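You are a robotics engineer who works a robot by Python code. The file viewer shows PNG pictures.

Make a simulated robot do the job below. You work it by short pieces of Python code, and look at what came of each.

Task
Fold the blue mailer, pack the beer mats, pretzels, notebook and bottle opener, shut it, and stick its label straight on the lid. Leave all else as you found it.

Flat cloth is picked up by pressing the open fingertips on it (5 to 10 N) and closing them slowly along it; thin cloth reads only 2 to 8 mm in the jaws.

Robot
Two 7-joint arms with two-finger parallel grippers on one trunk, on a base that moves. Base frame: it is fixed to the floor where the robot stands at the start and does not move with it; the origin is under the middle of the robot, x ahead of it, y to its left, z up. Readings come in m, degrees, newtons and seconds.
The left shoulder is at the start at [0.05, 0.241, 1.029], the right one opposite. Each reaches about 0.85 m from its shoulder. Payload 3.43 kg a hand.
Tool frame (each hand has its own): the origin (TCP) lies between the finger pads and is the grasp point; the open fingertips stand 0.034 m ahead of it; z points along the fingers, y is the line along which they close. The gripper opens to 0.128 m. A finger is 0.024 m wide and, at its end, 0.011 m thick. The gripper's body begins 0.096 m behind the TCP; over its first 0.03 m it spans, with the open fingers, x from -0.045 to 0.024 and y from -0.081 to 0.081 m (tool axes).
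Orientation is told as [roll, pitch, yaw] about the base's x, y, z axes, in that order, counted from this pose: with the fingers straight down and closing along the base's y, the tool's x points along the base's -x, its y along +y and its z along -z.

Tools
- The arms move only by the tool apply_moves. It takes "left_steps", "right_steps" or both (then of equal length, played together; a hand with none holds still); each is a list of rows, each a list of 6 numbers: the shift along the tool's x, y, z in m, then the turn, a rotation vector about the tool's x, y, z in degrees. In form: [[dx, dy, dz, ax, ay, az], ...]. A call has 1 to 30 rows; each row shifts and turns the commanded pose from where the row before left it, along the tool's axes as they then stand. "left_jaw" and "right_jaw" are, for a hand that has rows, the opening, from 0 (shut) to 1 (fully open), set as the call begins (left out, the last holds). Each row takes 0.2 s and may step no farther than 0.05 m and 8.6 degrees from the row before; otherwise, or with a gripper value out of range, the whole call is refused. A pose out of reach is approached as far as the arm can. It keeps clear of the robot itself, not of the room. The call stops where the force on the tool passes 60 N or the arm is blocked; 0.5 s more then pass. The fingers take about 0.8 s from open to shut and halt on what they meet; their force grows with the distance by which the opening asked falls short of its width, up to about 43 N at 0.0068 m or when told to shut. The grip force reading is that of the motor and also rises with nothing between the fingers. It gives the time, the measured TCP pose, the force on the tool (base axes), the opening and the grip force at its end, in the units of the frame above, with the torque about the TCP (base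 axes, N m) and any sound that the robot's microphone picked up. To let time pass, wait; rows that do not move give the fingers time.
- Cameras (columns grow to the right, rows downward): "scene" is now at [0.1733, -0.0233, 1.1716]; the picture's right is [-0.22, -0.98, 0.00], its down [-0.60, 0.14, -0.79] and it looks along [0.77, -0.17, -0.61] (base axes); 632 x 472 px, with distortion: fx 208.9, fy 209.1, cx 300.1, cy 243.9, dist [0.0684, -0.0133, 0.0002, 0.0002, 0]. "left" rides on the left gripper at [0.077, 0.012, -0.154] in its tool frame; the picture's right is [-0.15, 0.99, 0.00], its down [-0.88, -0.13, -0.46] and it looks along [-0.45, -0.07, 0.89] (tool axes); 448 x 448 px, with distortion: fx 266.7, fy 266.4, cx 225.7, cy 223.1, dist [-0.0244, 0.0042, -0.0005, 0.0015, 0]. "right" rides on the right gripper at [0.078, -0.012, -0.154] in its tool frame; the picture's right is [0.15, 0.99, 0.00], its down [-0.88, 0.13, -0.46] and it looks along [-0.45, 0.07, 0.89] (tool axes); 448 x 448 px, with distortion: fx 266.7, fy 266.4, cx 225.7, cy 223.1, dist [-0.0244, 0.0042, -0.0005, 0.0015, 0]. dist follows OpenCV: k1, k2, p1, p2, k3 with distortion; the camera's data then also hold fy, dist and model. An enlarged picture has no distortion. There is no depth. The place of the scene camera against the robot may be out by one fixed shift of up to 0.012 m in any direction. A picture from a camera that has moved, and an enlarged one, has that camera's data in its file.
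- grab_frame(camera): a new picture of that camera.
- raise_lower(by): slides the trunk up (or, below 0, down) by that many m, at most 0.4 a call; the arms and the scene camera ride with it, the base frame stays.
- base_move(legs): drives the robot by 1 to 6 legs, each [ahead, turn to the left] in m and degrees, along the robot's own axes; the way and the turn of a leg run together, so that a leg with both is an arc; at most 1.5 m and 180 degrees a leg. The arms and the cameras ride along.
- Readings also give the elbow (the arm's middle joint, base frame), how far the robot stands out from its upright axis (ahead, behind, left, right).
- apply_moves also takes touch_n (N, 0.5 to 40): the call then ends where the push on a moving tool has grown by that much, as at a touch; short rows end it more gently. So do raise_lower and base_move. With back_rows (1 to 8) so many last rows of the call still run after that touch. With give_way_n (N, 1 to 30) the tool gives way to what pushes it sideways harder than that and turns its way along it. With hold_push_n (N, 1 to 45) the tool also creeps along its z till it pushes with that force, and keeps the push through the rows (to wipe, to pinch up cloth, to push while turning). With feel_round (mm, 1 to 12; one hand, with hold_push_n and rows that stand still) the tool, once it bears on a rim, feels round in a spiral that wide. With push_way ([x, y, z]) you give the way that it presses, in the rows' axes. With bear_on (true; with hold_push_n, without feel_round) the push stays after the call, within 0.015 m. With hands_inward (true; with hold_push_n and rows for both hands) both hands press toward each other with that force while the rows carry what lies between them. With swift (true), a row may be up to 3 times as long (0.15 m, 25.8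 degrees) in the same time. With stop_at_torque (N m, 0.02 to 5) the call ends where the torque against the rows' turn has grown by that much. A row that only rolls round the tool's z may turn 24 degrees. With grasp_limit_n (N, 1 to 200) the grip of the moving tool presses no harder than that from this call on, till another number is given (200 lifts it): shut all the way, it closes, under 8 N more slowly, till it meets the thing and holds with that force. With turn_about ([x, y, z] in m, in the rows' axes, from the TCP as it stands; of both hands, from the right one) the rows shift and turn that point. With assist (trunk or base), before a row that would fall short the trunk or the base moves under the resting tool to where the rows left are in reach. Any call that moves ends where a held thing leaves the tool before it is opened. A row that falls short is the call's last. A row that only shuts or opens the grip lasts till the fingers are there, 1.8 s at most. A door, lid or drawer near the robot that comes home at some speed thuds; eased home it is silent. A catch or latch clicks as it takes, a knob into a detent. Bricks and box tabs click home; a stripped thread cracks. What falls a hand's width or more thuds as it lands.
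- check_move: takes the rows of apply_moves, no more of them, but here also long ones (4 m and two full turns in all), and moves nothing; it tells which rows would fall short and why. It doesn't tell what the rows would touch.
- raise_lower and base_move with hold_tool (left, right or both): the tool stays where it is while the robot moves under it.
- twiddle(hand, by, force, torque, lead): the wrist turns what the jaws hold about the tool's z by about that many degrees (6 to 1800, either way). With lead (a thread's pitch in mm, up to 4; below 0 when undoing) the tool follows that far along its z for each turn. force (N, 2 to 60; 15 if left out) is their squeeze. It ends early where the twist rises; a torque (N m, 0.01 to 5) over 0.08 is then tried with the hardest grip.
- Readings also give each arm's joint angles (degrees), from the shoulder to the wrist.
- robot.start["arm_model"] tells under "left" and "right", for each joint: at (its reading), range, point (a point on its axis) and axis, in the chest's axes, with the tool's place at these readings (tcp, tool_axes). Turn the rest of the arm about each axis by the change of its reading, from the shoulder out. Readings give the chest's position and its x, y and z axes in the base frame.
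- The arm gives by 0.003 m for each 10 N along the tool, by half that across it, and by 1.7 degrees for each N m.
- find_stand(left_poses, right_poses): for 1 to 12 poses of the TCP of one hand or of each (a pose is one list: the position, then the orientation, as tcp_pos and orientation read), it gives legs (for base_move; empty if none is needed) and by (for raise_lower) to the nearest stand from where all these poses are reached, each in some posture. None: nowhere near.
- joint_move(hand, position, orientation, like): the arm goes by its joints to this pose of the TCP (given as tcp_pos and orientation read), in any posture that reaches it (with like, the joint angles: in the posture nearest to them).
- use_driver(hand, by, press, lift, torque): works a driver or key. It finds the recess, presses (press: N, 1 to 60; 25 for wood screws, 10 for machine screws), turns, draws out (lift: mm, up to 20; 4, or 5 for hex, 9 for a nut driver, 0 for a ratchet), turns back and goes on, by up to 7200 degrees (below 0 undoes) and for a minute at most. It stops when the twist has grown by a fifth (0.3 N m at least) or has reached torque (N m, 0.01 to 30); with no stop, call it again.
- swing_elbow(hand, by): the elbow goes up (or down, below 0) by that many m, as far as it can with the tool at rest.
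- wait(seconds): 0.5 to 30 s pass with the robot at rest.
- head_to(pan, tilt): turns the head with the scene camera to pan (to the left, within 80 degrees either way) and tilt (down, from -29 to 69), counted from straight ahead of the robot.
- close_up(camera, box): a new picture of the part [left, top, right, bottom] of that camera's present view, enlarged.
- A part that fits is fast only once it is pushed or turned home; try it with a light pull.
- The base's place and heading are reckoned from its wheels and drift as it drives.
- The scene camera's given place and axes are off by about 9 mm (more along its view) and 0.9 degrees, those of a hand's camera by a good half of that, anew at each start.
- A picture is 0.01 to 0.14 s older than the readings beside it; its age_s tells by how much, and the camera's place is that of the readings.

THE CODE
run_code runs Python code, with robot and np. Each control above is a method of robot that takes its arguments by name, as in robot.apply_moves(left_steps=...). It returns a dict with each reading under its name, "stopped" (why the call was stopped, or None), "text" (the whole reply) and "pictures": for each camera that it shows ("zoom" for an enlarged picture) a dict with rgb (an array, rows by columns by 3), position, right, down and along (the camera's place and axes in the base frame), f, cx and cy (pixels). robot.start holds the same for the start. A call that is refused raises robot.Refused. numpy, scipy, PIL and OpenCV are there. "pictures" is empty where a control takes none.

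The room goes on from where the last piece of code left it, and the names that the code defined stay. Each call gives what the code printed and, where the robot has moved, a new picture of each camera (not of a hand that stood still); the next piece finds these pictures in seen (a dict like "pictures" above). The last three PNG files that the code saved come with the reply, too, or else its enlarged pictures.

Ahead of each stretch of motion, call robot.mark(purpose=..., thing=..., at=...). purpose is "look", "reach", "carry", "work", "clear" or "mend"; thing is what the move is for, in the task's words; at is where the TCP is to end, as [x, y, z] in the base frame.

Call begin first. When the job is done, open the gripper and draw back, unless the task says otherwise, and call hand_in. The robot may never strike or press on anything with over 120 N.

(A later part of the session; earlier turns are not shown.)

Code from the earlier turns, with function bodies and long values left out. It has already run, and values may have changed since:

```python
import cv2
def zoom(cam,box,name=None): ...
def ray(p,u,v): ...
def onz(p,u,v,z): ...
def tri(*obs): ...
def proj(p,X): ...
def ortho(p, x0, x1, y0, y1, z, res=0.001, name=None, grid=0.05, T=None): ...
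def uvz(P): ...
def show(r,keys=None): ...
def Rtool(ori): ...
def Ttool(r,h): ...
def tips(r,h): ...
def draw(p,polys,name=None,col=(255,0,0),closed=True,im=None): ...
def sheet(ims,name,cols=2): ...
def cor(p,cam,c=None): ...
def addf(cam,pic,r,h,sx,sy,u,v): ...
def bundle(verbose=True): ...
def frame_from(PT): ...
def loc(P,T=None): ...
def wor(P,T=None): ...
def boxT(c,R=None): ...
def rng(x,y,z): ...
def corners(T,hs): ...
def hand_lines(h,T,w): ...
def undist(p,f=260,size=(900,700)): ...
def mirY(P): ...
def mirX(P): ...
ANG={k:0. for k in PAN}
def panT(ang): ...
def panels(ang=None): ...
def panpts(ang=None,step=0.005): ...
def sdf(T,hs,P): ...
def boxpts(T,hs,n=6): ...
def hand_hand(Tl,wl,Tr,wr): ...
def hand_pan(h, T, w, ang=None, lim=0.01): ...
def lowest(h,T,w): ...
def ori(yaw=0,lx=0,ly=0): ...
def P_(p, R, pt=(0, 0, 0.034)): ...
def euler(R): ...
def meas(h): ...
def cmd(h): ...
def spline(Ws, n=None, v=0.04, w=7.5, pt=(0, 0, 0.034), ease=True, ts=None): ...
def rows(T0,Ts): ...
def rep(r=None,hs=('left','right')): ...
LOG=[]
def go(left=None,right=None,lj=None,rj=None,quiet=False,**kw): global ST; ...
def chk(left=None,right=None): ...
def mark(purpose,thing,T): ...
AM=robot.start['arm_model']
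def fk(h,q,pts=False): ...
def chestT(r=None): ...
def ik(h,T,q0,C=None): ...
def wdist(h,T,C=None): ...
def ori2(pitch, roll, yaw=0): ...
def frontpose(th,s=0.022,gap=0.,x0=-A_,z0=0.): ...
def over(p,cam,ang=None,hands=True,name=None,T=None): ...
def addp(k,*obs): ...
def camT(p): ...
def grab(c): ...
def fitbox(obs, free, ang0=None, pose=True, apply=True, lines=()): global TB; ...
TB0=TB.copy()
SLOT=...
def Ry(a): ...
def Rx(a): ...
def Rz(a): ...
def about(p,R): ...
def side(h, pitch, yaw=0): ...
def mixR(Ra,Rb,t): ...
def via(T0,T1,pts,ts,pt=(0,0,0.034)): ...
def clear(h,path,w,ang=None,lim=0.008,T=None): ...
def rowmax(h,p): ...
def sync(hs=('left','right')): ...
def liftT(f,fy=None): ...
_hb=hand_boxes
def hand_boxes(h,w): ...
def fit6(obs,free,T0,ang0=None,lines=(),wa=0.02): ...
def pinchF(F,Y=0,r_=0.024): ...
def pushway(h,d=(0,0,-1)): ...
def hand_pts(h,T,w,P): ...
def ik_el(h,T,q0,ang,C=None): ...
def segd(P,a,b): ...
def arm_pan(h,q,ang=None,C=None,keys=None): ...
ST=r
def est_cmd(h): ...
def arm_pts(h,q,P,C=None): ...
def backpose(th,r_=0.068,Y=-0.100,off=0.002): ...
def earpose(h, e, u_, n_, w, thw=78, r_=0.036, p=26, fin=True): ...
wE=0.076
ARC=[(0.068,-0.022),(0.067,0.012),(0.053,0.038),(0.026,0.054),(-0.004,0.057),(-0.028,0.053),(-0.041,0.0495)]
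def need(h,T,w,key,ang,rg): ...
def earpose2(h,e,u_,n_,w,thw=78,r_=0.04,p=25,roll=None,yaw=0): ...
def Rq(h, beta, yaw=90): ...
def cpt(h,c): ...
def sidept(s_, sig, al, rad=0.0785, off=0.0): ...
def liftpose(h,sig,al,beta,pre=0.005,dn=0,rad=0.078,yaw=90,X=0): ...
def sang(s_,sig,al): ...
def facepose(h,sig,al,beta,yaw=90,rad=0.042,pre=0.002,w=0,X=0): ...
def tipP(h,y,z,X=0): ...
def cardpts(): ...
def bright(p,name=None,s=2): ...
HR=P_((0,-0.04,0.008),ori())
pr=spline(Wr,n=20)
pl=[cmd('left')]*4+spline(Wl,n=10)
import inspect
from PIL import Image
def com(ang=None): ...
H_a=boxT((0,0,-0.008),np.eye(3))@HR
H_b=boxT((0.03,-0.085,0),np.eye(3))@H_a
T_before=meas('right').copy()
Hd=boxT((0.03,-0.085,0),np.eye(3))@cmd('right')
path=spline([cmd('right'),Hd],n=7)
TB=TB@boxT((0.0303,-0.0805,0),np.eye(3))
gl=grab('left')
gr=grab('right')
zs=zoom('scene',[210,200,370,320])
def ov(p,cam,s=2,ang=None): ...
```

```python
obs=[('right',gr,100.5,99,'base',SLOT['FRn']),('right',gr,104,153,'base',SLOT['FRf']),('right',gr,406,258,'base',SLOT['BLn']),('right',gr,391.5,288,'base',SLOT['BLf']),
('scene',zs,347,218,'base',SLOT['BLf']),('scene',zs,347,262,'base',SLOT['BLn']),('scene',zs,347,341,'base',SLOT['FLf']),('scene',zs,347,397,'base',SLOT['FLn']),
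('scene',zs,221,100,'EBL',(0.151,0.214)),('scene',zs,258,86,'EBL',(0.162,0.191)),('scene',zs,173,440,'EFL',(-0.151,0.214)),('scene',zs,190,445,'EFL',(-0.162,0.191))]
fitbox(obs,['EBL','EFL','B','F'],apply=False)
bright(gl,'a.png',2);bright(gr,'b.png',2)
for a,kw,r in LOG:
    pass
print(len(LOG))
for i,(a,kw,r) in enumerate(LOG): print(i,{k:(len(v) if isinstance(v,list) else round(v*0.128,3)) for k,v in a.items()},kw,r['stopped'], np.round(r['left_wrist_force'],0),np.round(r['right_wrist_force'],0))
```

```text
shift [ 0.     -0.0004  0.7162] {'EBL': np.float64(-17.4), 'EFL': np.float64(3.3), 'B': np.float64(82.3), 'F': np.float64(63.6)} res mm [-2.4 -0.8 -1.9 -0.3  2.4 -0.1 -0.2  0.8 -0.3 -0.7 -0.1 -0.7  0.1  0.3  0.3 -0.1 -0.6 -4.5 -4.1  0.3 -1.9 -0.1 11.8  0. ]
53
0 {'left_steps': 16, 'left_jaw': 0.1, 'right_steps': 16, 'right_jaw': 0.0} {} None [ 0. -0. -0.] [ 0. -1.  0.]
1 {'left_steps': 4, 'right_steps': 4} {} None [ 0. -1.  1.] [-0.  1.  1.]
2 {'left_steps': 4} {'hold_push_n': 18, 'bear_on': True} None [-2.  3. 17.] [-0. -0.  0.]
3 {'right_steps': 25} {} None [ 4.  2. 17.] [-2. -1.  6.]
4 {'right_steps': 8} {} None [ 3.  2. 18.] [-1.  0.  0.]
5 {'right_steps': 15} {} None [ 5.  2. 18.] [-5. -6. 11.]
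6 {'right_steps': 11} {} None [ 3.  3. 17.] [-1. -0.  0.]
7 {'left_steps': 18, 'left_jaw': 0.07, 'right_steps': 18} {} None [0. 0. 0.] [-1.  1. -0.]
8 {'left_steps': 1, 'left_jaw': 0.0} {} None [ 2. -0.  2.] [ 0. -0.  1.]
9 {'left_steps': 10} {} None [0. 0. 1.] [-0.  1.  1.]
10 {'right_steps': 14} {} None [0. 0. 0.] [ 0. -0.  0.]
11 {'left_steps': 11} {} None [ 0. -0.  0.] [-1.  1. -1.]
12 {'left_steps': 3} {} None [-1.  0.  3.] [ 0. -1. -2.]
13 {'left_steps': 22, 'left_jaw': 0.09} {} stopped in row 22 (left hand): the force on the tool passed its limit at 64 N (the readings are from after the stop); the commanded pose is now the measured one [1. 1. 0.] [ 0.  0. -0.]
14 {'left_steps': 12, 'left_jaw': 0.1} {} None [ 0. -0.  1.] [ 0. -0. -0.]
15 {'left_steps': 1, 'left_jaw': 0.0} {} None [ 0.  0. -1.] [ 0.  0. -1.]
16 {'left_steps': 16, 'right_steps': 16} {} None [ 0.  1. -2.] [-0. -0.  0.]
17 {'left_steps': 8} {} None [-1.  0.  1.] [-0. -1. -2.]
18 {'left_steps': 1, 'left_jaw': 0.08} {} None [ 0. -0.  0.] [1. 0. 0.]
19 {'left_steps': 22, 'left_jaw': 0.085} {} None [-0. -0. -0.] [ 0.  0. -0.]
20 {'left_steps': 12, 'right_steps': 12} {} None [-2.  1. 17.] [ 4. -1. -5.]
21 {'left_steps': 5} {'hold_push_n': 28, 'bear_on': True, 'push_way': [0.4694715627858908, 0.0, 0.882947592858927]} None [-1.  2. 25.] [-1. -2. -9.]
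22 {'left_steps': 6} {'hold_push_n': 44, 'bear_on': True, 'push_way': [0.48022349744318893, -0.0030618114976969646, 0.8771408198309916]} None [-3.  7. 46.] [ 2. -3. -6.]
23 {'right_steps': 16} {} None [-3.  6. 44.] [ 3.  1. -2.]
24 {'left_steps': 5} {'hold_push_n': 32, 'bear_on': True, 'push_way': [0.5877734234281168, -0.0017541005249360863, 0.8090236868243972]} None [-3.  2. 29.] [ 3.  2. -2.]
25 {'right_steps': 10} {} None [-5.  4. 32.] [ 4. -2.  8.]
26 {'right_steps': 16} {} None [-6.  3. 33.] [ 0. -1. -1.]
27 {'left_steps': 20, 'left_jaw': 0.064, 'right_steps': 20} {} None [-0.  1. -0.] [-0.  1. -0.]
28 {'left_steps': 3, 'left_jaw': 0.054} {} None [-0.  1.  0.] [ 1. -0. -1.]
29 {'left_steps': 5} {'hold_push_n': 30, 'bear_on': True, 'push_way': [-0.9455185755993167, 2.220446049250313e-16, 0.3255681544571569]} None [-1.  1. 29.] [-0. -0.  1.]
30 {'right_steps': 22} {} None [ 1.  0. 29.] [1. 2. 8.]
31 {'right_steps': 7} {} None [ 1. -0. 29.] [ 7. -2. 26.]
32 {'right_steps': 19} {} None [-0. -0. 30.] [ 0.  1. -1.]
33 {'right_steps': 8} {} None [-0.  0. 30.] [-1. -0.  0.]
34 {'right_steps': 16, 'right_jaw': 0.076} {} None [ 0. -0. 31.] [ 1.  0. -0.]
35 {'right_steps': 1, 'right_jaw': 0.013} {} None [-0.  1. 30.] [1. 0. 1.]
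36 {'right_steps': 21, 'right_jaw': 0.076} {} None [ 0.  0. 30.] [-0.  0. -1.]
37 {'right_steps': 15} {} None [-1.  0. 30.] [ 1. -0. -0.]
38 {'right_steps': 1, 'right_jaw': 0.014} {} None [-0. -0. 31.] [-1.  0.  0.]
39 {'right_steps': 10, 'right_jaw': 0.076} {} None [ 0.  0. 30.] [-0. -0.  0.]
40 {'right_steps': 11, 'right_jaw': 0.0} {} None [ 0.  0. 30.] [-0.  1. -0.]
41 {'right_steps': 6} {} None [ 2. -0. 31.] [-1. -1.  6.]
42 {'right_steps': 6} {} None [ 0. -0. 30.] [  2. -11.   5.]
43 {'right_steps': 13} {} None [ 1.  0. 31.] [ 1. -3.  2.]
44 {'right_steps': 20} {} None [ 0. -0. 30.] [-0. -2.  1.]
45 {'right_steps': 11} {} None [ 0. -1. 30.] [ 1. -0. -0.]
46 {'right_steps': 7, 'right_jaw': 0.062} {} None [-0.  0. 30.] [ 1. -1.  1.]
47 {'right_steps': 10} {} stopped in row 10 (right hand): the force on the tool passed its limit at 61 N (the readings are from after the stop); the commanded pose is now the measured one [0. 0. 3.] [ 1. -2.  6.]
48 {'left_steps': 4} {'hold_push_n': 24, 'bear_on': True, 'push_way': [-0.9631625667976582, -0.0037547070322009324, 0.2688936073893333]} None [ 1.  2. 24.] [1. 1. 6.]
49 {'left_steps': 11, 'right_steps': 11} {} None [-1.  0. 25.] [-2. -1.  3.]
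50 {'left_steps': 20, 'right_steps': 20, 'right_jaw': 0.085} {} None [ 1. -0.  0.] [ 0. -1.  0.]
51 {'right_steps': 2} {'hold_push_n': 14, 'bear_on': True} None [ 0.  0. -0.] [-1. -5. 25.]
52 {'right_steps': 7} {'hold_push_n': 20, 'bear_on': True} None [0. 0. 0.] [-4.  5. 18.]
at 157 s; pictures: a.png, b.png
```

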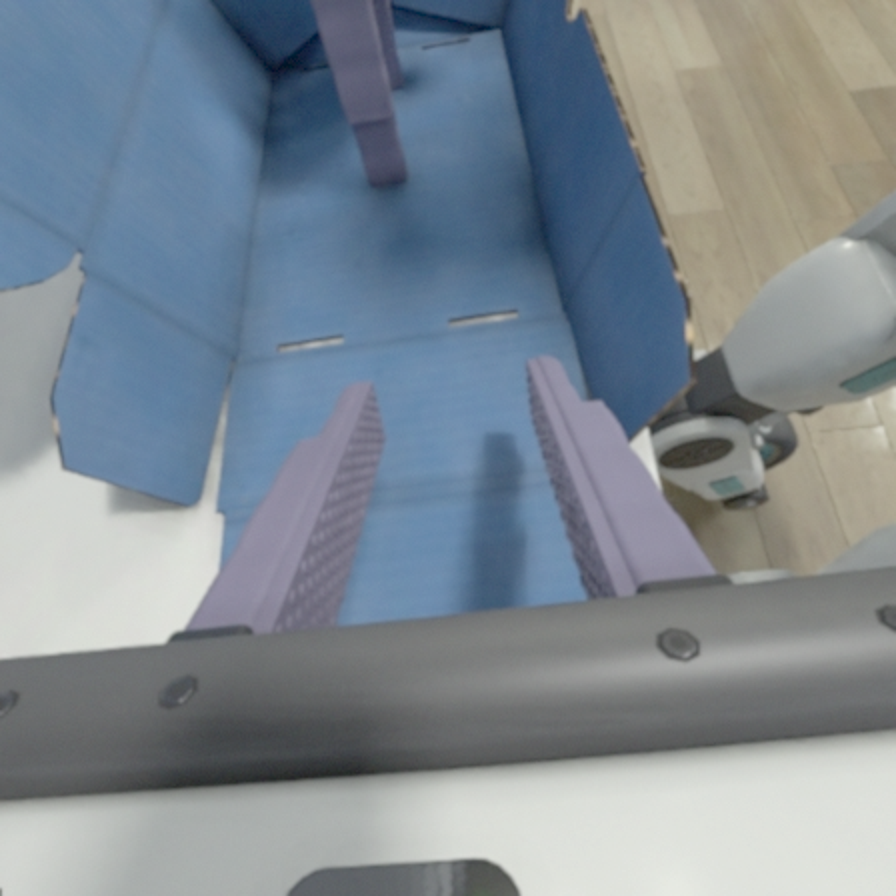

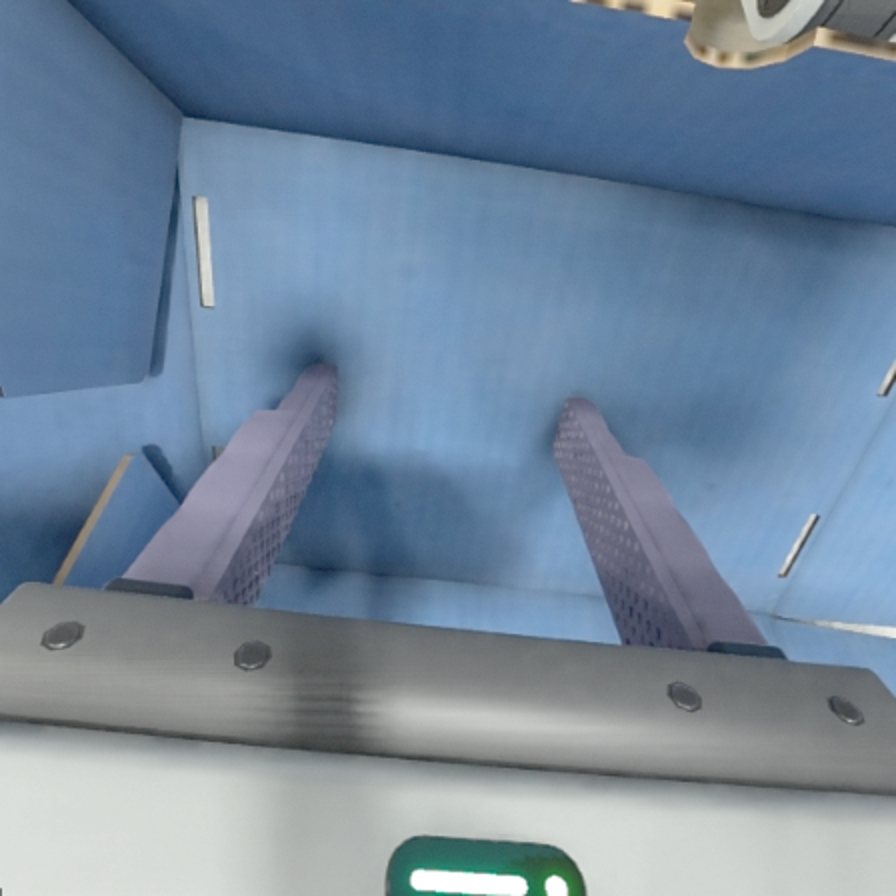

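```python
hh=lambda u,v:(u/2-0.25,v/2-0.25)
obs=[('right',gr,*hh(200,197),'base',SLOT['FRn']),('right',gr,*hh(208,306),'base',SLOT['FRf']),('right',gr,*hh(815,515),'base',SLOT['BLn']),('right',gr,*hh(783,576),'base',SLOT['BLf']),
('left',gl,*hh(279,349),'base',SLOT['BLf']),('left',gl,*hh(343,340),'base',SLOT['BLn']),('left',gl,*hh(449,322),'base',SLOT['FLf']),('left',gl,*hh(518,314),'base',SLOT['FLn']),
('scene',zs,347,218,'base',SLOT['BLf']),('scene',zs,347,262,'base',SLOT['BLn']),('scene',zs,347,341,'base',SLOT['FLf']),('scene',zs,347,397,'base',SLOT['FLn']),
('scene',zs,221,100,'EBL',(0.151,0.214)),('scene',zs,258,86,'EBL',(0.162,0.191)),('scene',zs,173,440,'EFL',(-0.151,0.214)),
('left',gl,*hh(63,466),'EBL',(0.151,0.214)),('left',gl,*hh(54,400),'EBL',(0.162,0.191)),('left',gl,*hh(81,266),'EBL',(0.166,0.131)),('left',gl,*hh(195,505),'EBL',(0.0915,0.2125)),
('left',gl,*hh(691,383),'EFL',(-0.151,0.214)),('left',gl,*hh(688,303),'EFL',(-0.162,0.191)),('left',gl,*hh(641,170),'EFL',(-0.166,0.131))]
fitbox(obs,['EBL','EFL','B','F'],apply=True)
print(np.round(np.linalg.inv(TB0)@TB,3))
# earlier right-hand ear paths as executed
def tipof(T):return (T[:3,3]+T[:3,2]*.034)
for i in (33,34,36,37,39):
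    r_=LOG[i][2];print(i,np.round(tipof(np.linalg.inv(TB)@Ttool(r_,'right')),3),r_['right_joint angles'])
```

```text
shift [0.0001 0.0004 0.5344] {'EBL': np.float64(-6.0), 'EFL': np.float64(-3.5), 'B': np.float64(68.7), 'F': np.float64(73.0)} res mm [-0.7 -0.5 -0.8 -0.4  1.6  1.2  0.5  1.5 -0.3 -1.9 -0.3 -2.1  0.8 -1.1  0.5 -2.2 -0.9 -1.1 -0.8 -1.1 -0.8 -0.2 -0.7 -0.5 -4.1 -1.2 -6.3 -0.9 -2.9
 -1.7 -0.3 -0.2 -2.1 -0.6  1.4 -0.   1.6 -0.6  1.  -2.4  0.4 -1.2  0.1 -0.8]
[[ 0.999 -0.047  0.    -0.029]
 [ 0.047  0.999  0.    -0.001]
 [ 0.     0.     1.     0.   ]
 [ 0.     0.     0.     1.   ]]
33 [ 0.121 -0.137  0.032] [71.8, 63.9, -99.4, 69.6, -12.9, 60.4, -108.5]
34 [ 0.055 -0.016  0.04 ] [77.1, 56.5, -104.9, 80.4, -17.6, 61.3, -95.4]
36 [-0.201 -0.114  0.028] [66.1, 104.7, -111.6, 117.6, -25.4, 59.3, -126.0]
37 [-0.124 -0.008  0.038] [66.3, 89.0, -106.9, 125.9, -25.2, 35.3, -122.3]
39 [-0.088 -0.135  0.046] [69.1, 92.3, -96.5, 106.5, -31.6, 62.7, -105.8]
at 157 s; pictures: none, as the robot has not moved
```

```python
def armchk(h,path,P,ang=None,step=2,keys=None):
    q=np.array(ST[h+'_joint angles'],float);o=[]
    for T in path[::step]+[path[-1]]:
        q,e=ik(h,TB@T,q)
        Pw=wor(P,TB)
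        o.append((arm_pts(h,q,P),round(e,1),round(wdist(h,TB@T),2)))
    return o
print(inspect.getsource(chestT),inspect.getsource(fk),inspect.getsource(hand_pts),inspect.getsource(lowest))
arc=[(0.066,-0.024)]+ARC[1:]
n=len(arc);thw=np.linspace(68,78,n);roll=np.linspace(0,10,n);yw=np.linspace(20,0,n);pp=np.linspace(36,27,n)
Es=[earpose2('left',1,u_,n_,wE,t,0.04,p_,ro,y) for (u_,n_),t,ro,y,p_ in zip(arc,thw,roll,yw,pp)]
for T in Es:print(np.round(tipof(T),3),hand_pan('left',T,wE,lim=0.012),round(wdist('left',TB@T),3))
print(np.round(tipof(cmd('left')),3))
```

```text
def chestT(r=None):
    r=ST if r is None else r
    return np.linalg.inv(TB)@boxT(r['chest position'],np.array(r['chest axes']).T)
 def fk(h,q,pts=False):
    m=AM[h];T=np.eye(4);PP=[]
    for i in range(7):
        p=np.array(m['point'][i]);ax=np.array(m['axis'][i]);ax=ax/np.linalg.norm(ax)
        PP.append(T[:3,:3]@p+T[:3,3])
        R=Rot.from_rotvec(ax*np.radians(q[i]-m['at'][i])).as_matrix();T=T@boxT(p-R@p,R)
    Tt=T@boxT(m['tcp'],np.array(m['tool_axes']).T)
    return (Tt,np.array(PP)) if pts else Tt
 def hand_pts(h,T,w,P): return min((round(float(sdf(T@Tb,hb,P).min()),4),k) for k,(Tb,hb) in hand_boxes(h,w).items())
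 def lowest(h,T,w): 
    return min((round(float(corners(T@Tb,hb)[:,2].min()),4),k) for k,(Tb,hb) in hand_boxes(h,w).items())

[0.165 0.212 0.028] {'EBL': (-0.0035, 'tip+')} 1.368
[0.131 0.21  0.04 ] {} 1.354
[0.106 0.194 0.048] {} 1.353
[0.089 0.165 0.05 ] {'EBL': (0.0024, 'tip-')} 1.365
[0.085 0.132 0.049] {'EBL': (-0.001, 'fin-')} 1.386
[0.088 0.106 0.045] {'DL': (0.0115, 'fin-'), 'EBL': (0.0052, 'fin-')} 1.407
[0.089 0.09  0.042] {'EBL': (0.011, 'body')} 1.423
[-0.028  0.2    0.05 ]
at 157 s; pictures: none, as the robot has not moved
```

```python
def armchk(h,path,P,step=2):
    q=np.array(ST[h+'_joint angles'],float);o=[]
    for T in path[::step]+[path[-1]]:
        q,e=ik(h,T,q)
        o.append((arm_pts(h,q,P),arm_pan(h,q)[0],round(e,1),round(wdist(h,T),2)))
    return o
arc=[(0.067,-0.031)]+ARC[1:]
n=len(arc);thw=np.linspace(69,78,n);roll=np.linspace(4,10,n);yw=np.linspace(14,0,n);pp=np.linspace(32,26,n)
Es=[earpose2('left',1,u_,n_,wE,t,0.04,p_,ro,y) for (u_,n_),t,ro,y,p_ in zip(arc,thw,roll,yw,pp)]
for T in Es:print(np.round(tipof(T),3),hand_pan('left',T,wE,lim=0.012),round(wdist('left',T),3),lowest('left',T,wE),hand_hand(T,wE,meas('right'),0.085))
c0=cmd('left')
Wa=via(c0,Es[0],[(0.0,0.232,0.046),(0.07,0.243,0.038),(0.145,0.24,0.032)],[0.2,0.5,0.9])
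pa=spline(Wa)
print(len(pa),clear('left',pa,wE))
print(armchk('left',pa+Es,cardpts()))
print(min(hand_pts('left',T,wE,cardpts()) for T in pa))
print(chk(pa+spline(Es,n=16)))
```

```text
[0.172 0.208 0.023] {'EBL': (0.0054, 'tip+')} 0.51 (0.0096, 'tip-') (0.2047, 'tip+', 'fin+')
[0.131 0.207 0.038] {} 0.478 (0.0234, 'tip-') (0.1848, 'tip+', 'fin+')
[0.106 0.191 0.045] {} 0.462 (0.0298, 'tip-') (0.163, 'tip+', 'fin+')
[0.089 0.162 0.048] {'EBL': (0.0043, 'fin-')} 0.456 (0.032, 'tip-') (0.1329, 'tip+', 'fin+')
[0.085 0.131 0.047] {'EBL': (0.0011, 'fin-')} 0.464 (0.03, 'tip-') (0.103, 'tip+', 'fin+')
[0.087 0.105 0.044] {'EBL': (0.0062, 'fin-')} 0.48 (0.0262, 'tip-') (0.0813, 'tip+', 'fin+')
[0.089 0.09  0.042] {'EBL': (0.0103, 'body')} 0.496 (0.0227, 'tip-') (0.0705, 'tip+', 'fin+')
8 {'EBL': (0.003, 'tip+', 6)}
[(0.077, 0.145, 0.0, 0.36), (0.03, 0.151, 0.0, 0.41), (0.009, 0.145, 0.0, 0.46), (0.005, 0.132, 0.0, 0.5), (0.013, 0.122, 0.0, 0.51), (0.035, 0.121, 0.0, 0.46), (0.059, 0.094, 0.0, 0.46), (0.049, 0.05, 0.0, 0.5), (0.049, 0.05, 0.0, 0.5)]
(0.0069, 'wrist')
every row is in reach
at 157 s; pictures: scene
```

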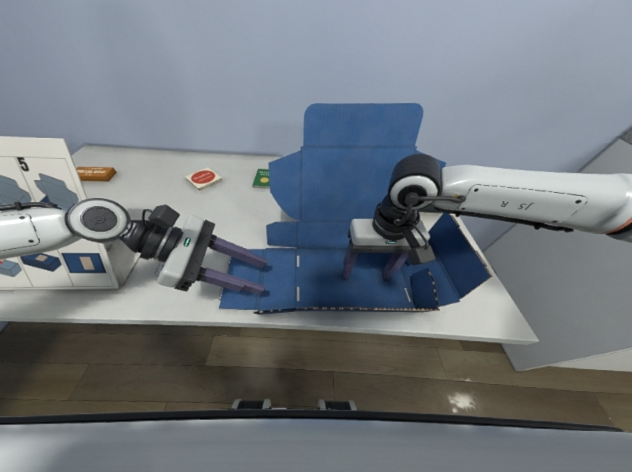

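```python
arc=[(0.066,-0.033)]+ARC[1:]
pp=[46,42,37,32,28,26,26];yw=[8,6,4,2,0,0,0];roll=[6,7,8,9,10,10,10];rr=[0.036,0.036,0.037,0.038,0.04,0.04,0.04]
Es=[earpose2('left',1,u_,n_,wE,t,r_,p_,ro,y) for (u_,n_),t,ro,y,p_,r_ in zip(arc,thw,roll,yw,pp,rr)]
for T in Es:print(np.round(tipof(T),3),hand_pan('left',T,wE,lim=0.012),round(wdist('left',T),3),lowest('left',T,wE))
Rm_=side('left',48,4)
Wa=[c0,P_((-0.005,0.222,0.046),side('left',44,2)),P_((0.07,0.238,0.036),Rm_),P_((0.15,0.233,0.028),mixR(Rm_,Es[0][:3,:3],0.8)),Es[0]]
pa=spline(Wa)
print(len(pa),clear('left',pa,wE),[lowest('left',T,wE)[0] for T in pa])
print(armchk('left',pa+Es,cardpts(),1))
print(min(hand_pts('left',T,wE,cardpts()) for T in pa))
pe=spline(Es,n=15)
print(chk(pa+pe))
```

```text
[0.173 0.203 0.017] {'EBL': (0.008, 'tip+')} 0.534 (0.0038, 'tip-')
[0.13  0.203 0.033] {} 0.499 (0.0178, 'tip-')
[0.105 0.187 0.041] {} 0.484 (0.0246, 'tip-')
[0.089 0.158 0.045] {'EBL': (0.009, 'fin-')} 0.478 (0.0273, 'tip-')
[0.085 0.127 0.046] {'EBL': (0.0073, 'fin-')} 0.487 (0.0269, 'tip-')
[0.087 0.103 0.044] {'EBL': (0.0102, 'fin-')} 0.492 (0.0246, 'tip-')
[0.089 0.09  0.042] {'EBL': (0.0103, 'body')} 0.496 (0.0227, 'tip-')
8 {'EBL': (0.0038, 'tip+', 6)} [0.0394, 0.0374, 0.0331, 0.0283, 0.0231, 0.0175, 0.0097, 0.0038]
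[(0.094, 0.149, 0.0, 0.35), (0.097, 0.161, 0.0, 0.36), (0.079, 0.163, 0.0, 0.38), (0.065, 0.163, 0.0, 0.42), (0.044, 0.152, 0.0, 0.46), (0.028, 0.142, 0.0, 0.5), (0.03, 0.127, 0.0, 0.52), (0.037, 0.111, 0.0, 0.53), (0.037, 0.111, 0.0, 0.53), (0.035, 0.124, 0.0, 0.5), (0.039, 0.123, 0.0, 0.48), (0.047, 0.107, 0.0, 0.48), (0.05, 0.083, 0.0, 0.49), (0.048, 0.063, 0.0, 0.49), (0.049, 0.05, 0.0, 0.5), (0.049, 0.05, 0.0, 0.5)]
(0.0493, 'wrist')
every row is in reach
at 157 s; pictures: scene
```

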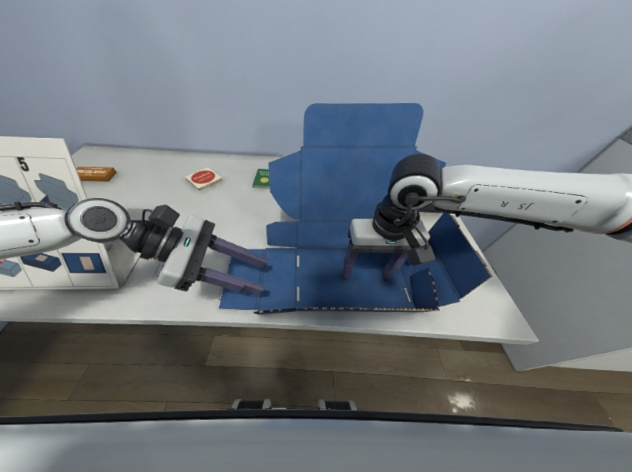

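```python
pp=[50,45,39,33,28,26,26];yw=[10,8,5,2,0,0,0];rr=[0.044,0.04,0.039,0.039,0.04,0.04,0.04]
Es=[earpose2('left',1,u_,n_,wE,t,r_,p_,ro,y) for (u_,n_),t,ro,y,p_,r_ in zip(arc,thw,roll,yw,pp,rr)]
for T in Es:print(np.round(tipof(T),3),hand_pan('left',T,wE,lim=0.012),round(wdist('left',T),3),lowest('left',T,wE))
Rm_=side('left',52,6)
Wa=[c0,P_((-0.005,0.222,0.046),side('left',45,2)),P_((0.07,0.238,0.038),Rm_),P_((0.155,0.235,0.03),mixR(Rm_,Es[0][:3,:3],0.8)),Es[0]]
pa=spline(Wa,n=10)
ac=armchk('left',pa+Es,cardpts(),1);print(min(a[0] for a in ac),clear('left',pa,wE),rowmax if False else '')
assert min(a[0] for a in ac)>0.03
mark('reach','blue mailer',Es[0])
r=go(left=pa,lj=wE)
print(arm_pts('left',np.array(r['left_joint angles']),cardpts()),r['left_elbow'] if 'left_elbow' in r else [k for k in r])
```

```text
[0.176 0.205 0.025] {'EBL': (0.0094, 'tip+')} 0.53 (0.0119, 'tip-')
[0.131 0.204 0.036] {} 0.493 (0.022, 'tip-')
[0.106 0.188 0.043] {} 0.48 (0.0267, 'tip-')
[0.089 0.158 0.046] {'EBL': (0.0092, 'fin-')} 0.478 (0.0283, 'tip-')
[0.085 0.127 0.046] {'EBL': (0.0073, 'fin-')} 0.487 (0.0269, 'tip-')
[0.087 0.103 0.044] {'EBL': (0.0102, 'fin-')} 0.492 (0.0246, 'tip-')
[0.089 0.09  0.042] {'EBL': (0.0103, 'body')} 0.496 (0.0227, 'tip-')
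0.035 {'EBL': (0.0054, 'tip+', 7)} 
left tip [0.1757 0.2086 0.0276] eul [  7.   37.5 104.7] err mm [-0.3  3.   3.8] F [ 0.6  1.3 -0.5] w 0.0764 ff 0.0 q [85.5, 33.9, -98.7, 68.6, 125.1, -57.2, 124.6]
['right_still pressing with: 20', "left joints allow a turn about the tool's z of: [300.0, -60.0]", 'stops so far: 2, the hardest at 64 N']
0.054 [0.5394, -0.0722, 1.083]
at 160 s; pictures: scene, left
```

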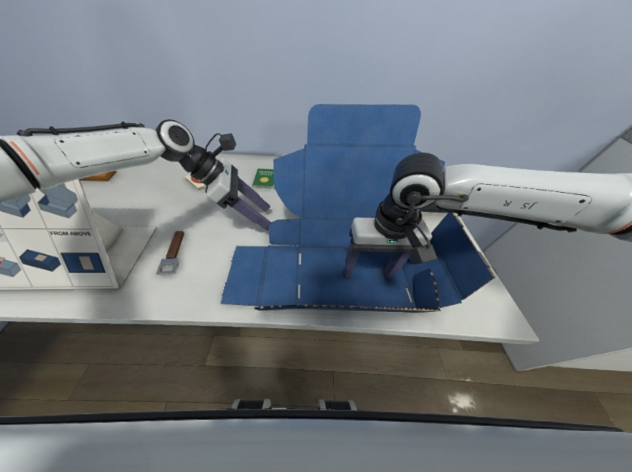

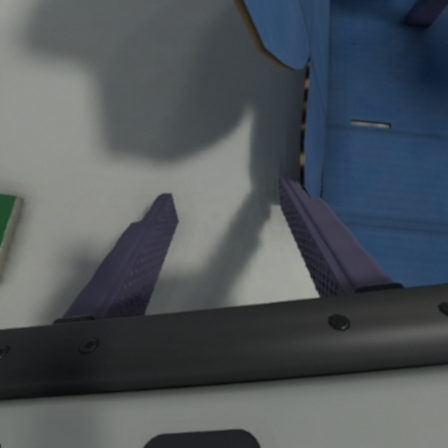

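```python
pe=spline(Es,n=14)
mark('work','blue mailer',Es[-1])
r=go(left=pe)
print(r['left_wrist_force'],r['right_wrist_force'])
```

```text
left tip [0.0896 0.0937 0.0394] eul [ 20.3  60.  108.6] err mm [-0.   3.  -1.2] F [-0.5  0.9  0.5] w 0.0765 ff 0.3 q [69.1, 34.8, -87.7, 80.4, 137.1, -46.2, 111.7]
['right_still pressing with: 20', "left joints allow a turn about the tool's z of: [290.0, -70.0]", 'stops so far: 2, the hardest at 64 N']
[-0.7, 0.7, 0.5] [-0.4, -1.6, 21.2]
at 163 s; pictures: scene, left
```

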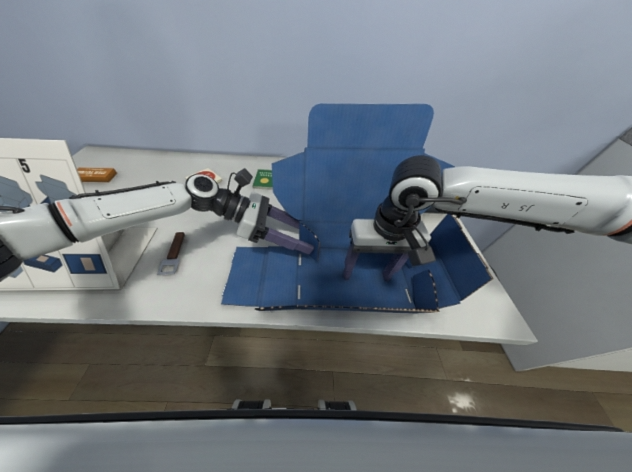

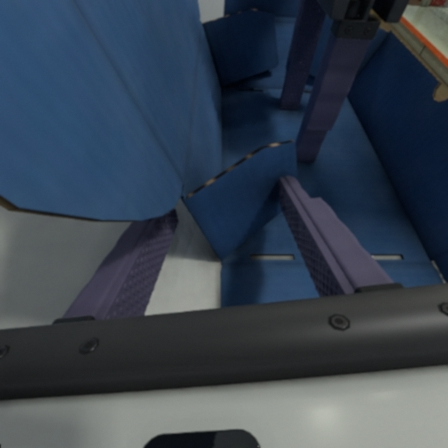

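```python
r=go(left=[cmd('left')],lj=0.013)
Wd=[cmd('left'),earpose2('left',1,-0.01,0.058,wE,78,0.04,28,10,0),earpose2('left',1,0.04,0.062,wE,78,0.04,32,8,0)]
arcF=[(0.066,-0.029)]+ARC[1:]
thwF=np.linspace(73,80,7);ppF=[30,28,26,25,25,25,25];rollF=[4,6,8,10,11,12,12]
Ef=[earpose2('left',-1,u_,n_,wE,t,0.04,p_,ro,0) for (u_,n_),t,ro,p_ in zip(arcF,thwF,rollF,ppF)]
aB={'EBL':88}
for T in Ef:print(np.round(tipof(T),3),hand_pan('left',T,wE,aB,lim=0.012),round(wdist('left',T),3),lowest('left',T,wE),np.round(T[:3,3]-T[:3,2]*0.236,3))
print(np.round(chestT()[:3,3],3),np.round(wor(AM['left']['point'][1],chestT()),3))
```

```text
left tip [0.0904 0.0943 0.0387] eul [ 20.3  60.  108.6] err mm [ 0.8  3.6 -1.9] F [2.  1.7 0.8] w 0.0128 ff 1.7 q [68.9, 34.6, -87.5, 79.9, 137.3, -46.6, 111.3]
['left_mean force: [0.14, 1.02, 0.24]', 'right_mean force: [0.54, -1.39, 20.76]', 'right_still pressing with: 20', "left joints allow a turn about the tool's z of: [290.0, -70.0]", 'stops so far: 2, the hardest at 64 N']
[-0.17   0.197  0.027] {} 0.249 (0.013, 'tip+') [-0.179  0.431  0.161]
[-0.129  0.198  0.037] {'EFL': (0.0101, 'tip-')} 0.276 (0.0216, 'tip+') [-0.143  0.436  0.163]
[-0.103  0.184  0.042] {} 0.294 (0.0248, 'tip+') [-0.12   0.427  0.159]
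[-0.086  0.157  0.044] {} 0.304 (0.0247, 'tip+') [-0.106  0.402  0.156]
[-0.082  0.127  0.043] {} 0.306 (0.0229, 'tip+') [-0.104  0.372  0.155]
[-0.085  0.103  0.04 ] {} 0.305 (0.0196, 'tip+') [-0.109  0.348  0.152]
[-0.087  0.09   0.039] {'EFL': (0.007, 'body')} 0.305 (0.0181, 'tip+') [-0.111  0.335  0.151]
[-0.409  0.137  0.329] [-0.355  0.377  0.329]
at 165 s; pictures: scene, left
```

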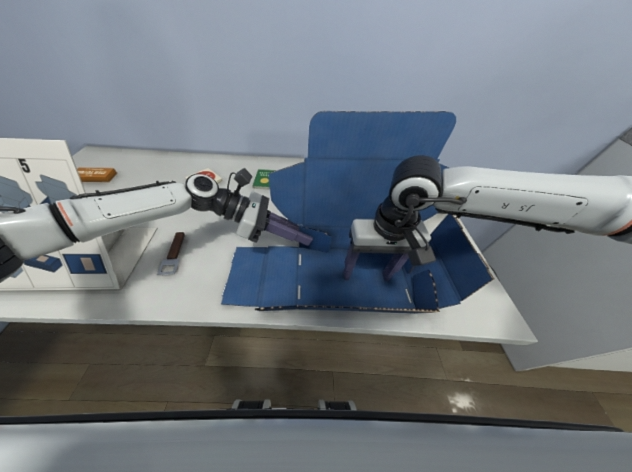

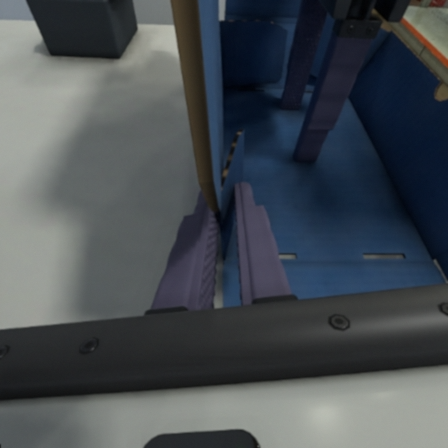

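```python
c0=cmd('left')
W1=earpose2('left',1,-0.01,0.058,wE,78,0.04,30,10,0);W2=earpose2('left',1,0.04,0.062,wE,78,0.04,38,6,0)
Wt=[c0,W1,W2,P_((0.02,0.212,0.046),side('left',44,0)),P_((-0.05,0.234,0.042),side('left',43,0)),P_((-0.135,0.233,0.032),mixR(side('left',36,0),Ef[0][:3,:3],0.5)),Ef[0]]
pa=[c0,c0]+spline(Wt,n=17)
print(clear('left',pa,wE,aB,lim=0.012))
print(armchk('left',pa+Ef,cardpts(),1))
print(min(hand_pts('left',T,wE,cardpts()) for T in pa))
print(chk(pa)); print(np.abs(np.array(rows(c0,pa))).max(0))
```

```text
{'EBL': (-0.0057, 'fin+', 0), 'EFL': (0.0049, 'tip-', 16)}
[(0.052, 0.05, 0.0, 0.5), (0.051, 0.05, 0.0, 0.5), (0.052, 0.058, 0.0, 0.49), (0.055, 0.073, 0.0, 0.49), (0.058, 0.092, 0.0, 0.48), (0.057, 0.109, 0.0, 0.47), (0.06, 0.126, 0.0, 0.45), (0.07, 0.146, 0.0, 0.43), (0.086, 0.156, 0.0, 0.4), (0.09, 0.159, 0.0, 0.37), (0.094, 0.161, 0.0, 0.35), (0.103, 0.161, 0.0, 0.34), (0.113, 0.158, 0.0, 0.32), (0.123, 0.152, 0.0, 0.3), (0.133, 0.148, 0.0, 0.29), (0.143, 0.147, 0.0, 0.28), (0.156, 0.144, 0.0, 0.26), (0.171, 0.138, 0.0, 0.25), (0.179, 0.135, 0.0, 0.25), (0.179, 0.135, 0.0, 0.25), (0.149, 0.124, 0.0, 0.28), (0.135, 0.111, 0.0, 0.29), (0.141, 0.096, 0.0, 0.3), (0.153, 0.082, 0.0, 0.31), (0.152, 0.061, 0.0, 0.3), (0.146, 0.05, 0.0, 0.31), (0.146, 0.05, 0.0, 0.31)]
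(0.0701, 'wrist')
every row is in reach
[0.0096 0.0245 0.022  1.2911 3.7155 1.542 ]
at 165 s; pictures: scene
```

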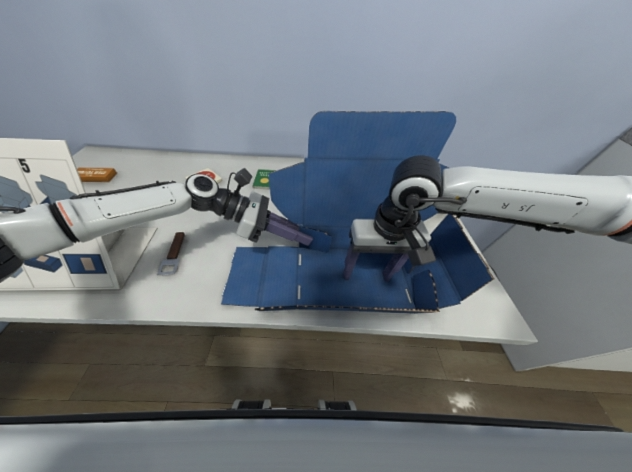

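```python
Wt=[c0,W1,W2,P_((0.02,0.212,0.046),side('left',44,0)),P_((-0.05,0.236,0.042),side('left',43,0)),P_((-0.15,0.236,0.031),mixR(side('left',36,0),Ef[0][:3,:3],0.6)),Ef[0]]
pa=[c0,c0,c0]+spline(Wt,n=17)
print(clear('left',pa[6:],wE,aB,lim=0.012))
mark('reach','blue mailer',Ef[0])
r=go(left=pa,lj=wE)
```

```text
{'EFL': (0.0111, 'tip-', 12)}
left tip [-0.1717  0.1999  0.0302] eul [-7.6 57.2 84. ] err mm [-2.5  2.1  4.8] F [ 0.2  0.3 -0.5] w 0.0757 ff 0.1 q [66.6, 81.3, -109.7, 142.2, 103.0, -18.7, 116.4]
['right_still pressing with: 20', "left joints allow a turn about the tool's z of: [290.0, -70.0]", 'stops so far: 2, the hardest at 64 N']
at 170 s; pictures: scene, left
```

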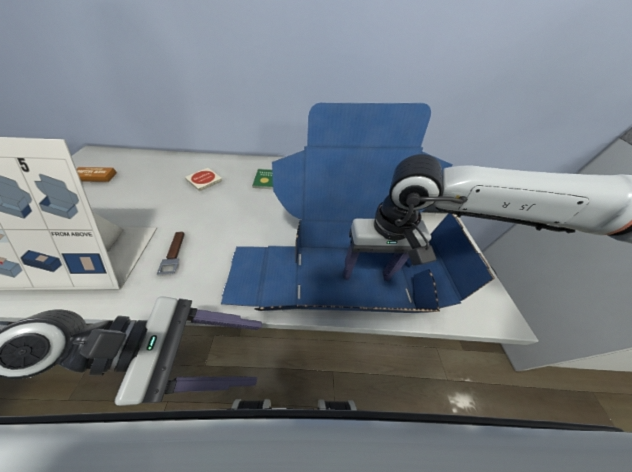

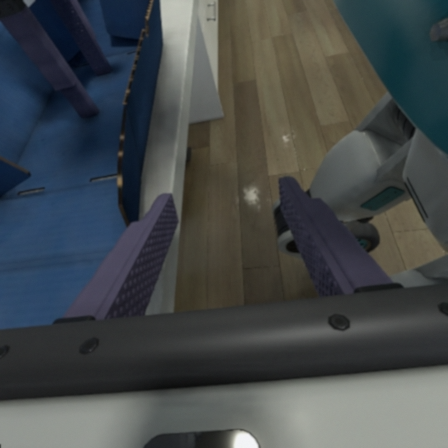

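```python
pe=spline(Ef,n=14)
print(clear('left',pe,wE,{**aB,'EFL':-60,'F':78},lim=0.012))
mark('work','blue mailer',Ef[-1])
r=go(left=pe)
print(r['left_wrist_force'],r['right_wrist_force'])
```

```text
{'EFL': (-0.0083, 'fin+', 13)}
left tip [-0.0889  0.0911  0.0367] eul [-24.5  60.2  68.4] err mm [-1.7  0.4 -0.9] F [-0.2  1.5  0.8] w 0.0757 ff 0.4 q [96.2, 42.0, -137.2, 129.3, 114.5, 12.6, 121.0]
['right_still pressing with: 20', "left joints allow a turn about the tool's z of: [300.0, -100.0]", 'stops so far: 2, the hardest at 64 N']
[-0.6, 1.4, 0.8] [1.3, -0.2, 21.7]
at 173 s; pictures: scene, left
```

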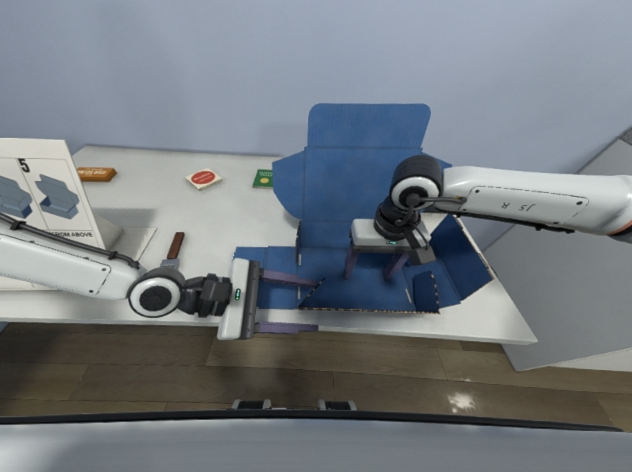

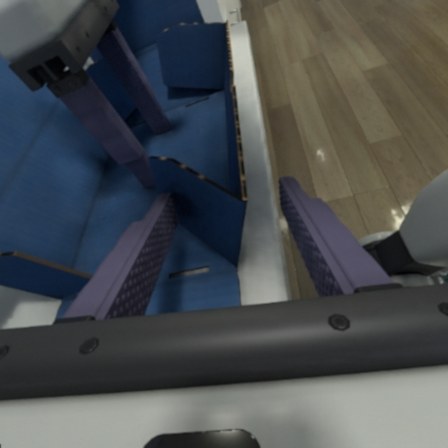

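```python
r=go(left=[cmd('left')],lj=0.014)
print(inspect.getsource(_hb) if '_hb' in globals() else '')
for k,(Tb,hb) in hand_boxes('left',0.1).items():print(k,np.round(Tb[:3,3]-hb,4),np.round(Tb[:3,3]+hb,4))
```

```text
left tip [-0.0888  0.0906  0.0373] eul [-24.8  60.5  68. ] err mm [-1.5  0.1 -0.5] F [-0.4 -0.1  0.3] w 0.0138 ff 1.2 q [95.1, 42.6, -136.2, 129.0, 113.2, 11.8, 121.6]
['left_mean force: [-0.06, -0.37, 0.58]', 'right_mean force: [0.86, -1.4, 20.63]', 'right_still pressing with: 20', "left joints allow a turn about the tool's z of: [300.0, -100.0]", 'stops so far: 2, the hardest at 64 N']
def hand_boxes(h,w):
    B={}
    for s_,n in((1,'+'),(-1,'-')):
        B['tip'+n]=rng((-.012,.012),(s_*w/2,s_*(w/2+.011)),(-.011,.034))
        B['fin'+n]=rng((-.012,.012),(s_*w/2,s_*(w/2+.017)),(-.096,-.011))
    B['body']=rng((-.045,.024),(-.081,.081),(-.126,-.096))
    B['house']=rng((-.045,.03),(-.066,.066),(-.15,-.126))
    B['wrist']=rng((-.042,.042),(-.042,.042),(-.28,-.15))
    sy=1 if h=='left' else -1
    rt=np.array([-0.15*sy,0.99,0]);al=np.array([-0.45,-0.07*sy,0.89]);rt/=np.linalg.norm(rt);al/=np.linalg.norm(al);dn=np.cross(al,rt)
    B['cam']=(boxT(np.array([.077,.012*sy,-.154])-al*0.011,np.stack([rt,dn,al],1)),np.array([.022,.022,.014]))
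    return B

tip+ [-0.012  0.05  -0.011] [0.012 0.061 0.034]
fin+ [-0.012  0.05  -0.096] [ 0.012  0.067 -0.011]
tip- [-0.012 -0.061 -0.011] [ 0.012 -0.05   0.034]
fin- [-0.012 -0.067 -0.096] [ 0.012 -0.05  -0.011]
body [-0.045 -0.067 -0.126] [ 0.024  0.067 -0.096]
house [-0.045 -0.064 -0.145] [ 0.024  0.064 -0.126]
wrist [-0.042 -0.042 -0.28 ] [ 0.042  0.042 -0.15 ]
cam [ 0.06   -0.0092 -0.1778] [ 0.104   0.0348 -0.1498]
at 175 s; pictures: scene, left
```

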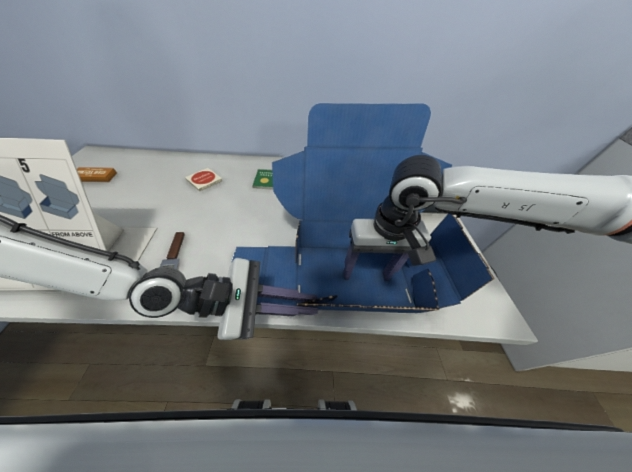

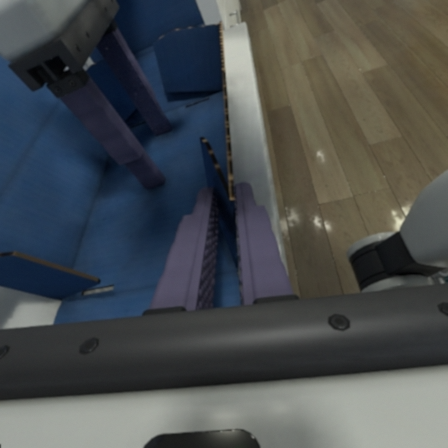

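```python
ANG.update({'EBL':88,'EFL':87,'EFR':88,'EBR':83})
c0=cmd('left');Rb=side('left',6,0);wB=0.108
BAR=P_((0.003,0.098,0.108),Rb)
Wt=via(c0,BAR,[(-0.088,0.098,0.078),(-0.08,0.10,0.118),(-0.04,0.099,0.12)],[0.3,0.7,0.95])
pa=[c0,c0,c0]+spline(Wt,n=10)
for i,T in enumerate(pa):print(i,np.round(tipof(T),3),hand_pan('left',T,wB,lim=0.012),hand_hand(T,wB,meas('right'),0.085)[0])
print(armchk('left',pa,cardpts(),1))
print(min(hand_pts('left',T,wB,cardpts()) for T in pa))
print(chk(pa+[boxT((0,0,-0.025),np.eye(3))@BAR]))
```

```text
0 [-0.087  0.09   0.039] {'EFL': (-0.0062, 'fin-')} 0.0693
1 [-0.087  0.09   0.039] {'EFL': (-0.0062, 'fin-')} 0.0693
2 [-0.087  0.09   0.039] {'EFL': (-0.0062, 'fin-')} 0.0693
3 [-0.088  0.092  0.048] {'EFL': (-0.0045, 'fin-')} 0.072
4 [-0.088  0.096  0.065] {'EFL': (-0.0039, 'tip-')} 0.0763
5 [-0.088  0.098  0.084] {'EFL': (0.004, 'tip-')} 0.0775
6 [-0.085  0.1    0.105] {} 0.0751
7 [-0.08   0.1    0.118] {} 0.0758
8 [-0.065  0.1    0.119] {} 0.076
9 [-0.041  0.099  0.12 ] {} 0.0761
10 [-0.022  0.099  0.117] {} 0.0762
11 [-0.006  0.098  0.112] {'EBL': (0.0116, 'tip-')} 0.0765
12 [0.003 0.098 0.108] {'EBL': (0.0077, 'tip-'), 'EFL': (0.0102, 'tip+')} 0.0775
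[(0.136, 0.082, 0.0, 0.3), (0.136, 0.082, 0.0, 0.3), (0.136, 0.082, 0.0, 0.3), (0.14, 0.087, 0.0, 0.3), (0.148, 0.095, 0.0, 0.3), (0.153, 0.104, 0.0, 0.3), (0.153, 0.113, 0.0, 0.3), (0.147, 0.114, 0.0, 0.31), (0.134, 0.107, 0.0, 0.33), (0.116, 0.099, 0.0, 0.36), (0.104, 0.094, 0.0, 0.38), (0.093, 0.087, 0.0, 0.4), (0.088, 0.083, 0.0, 0.41), (0.089, 0.083, 0.0, 0.41)]
(0.1192, 'wrist')
every row is in reach
at 175 s; pictures: scene
```

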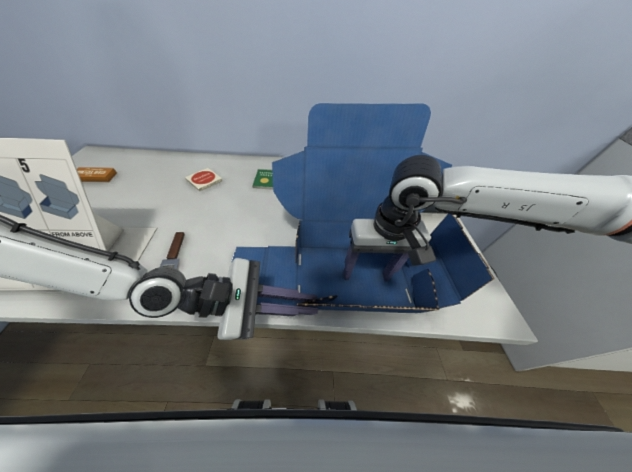

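```python
mark('reach','blue mailer',BAR)
r=go(left=pa,lj=wB)
gl=grab('left');gr=grab('right');zs=zoom('scene',[250,190,410,320])
Image.fromarray(cv2.resize(ov(gl,'left'),None,fx=2,fy=2,interpolation=cv2.INTER_CUBIC)).save('a.png');bright(gl,'b.png',2);Image.fromarray(ov(zs,'scene')).save('c.png')
```

```text
left tip [0.0017 0.0962 0.1044] eul [-0.2 81.5 90.1] err mm [-1.5 -2.  -2.2] F [ 0.4  0.4 -0.6] w 0.1076 ff 0.0 q [46.4, 48.5, -69.2, 105.9, 142.4, -35.2, 93.0]
['right_still pressing with: 20', "left joints allow a turn about the tool's z of: [290.0, -90.0]", 'stops so far: 2, the hardest at 64 N']
at 179 s; pictures: scene, left, a.png, b.png, c.png
```

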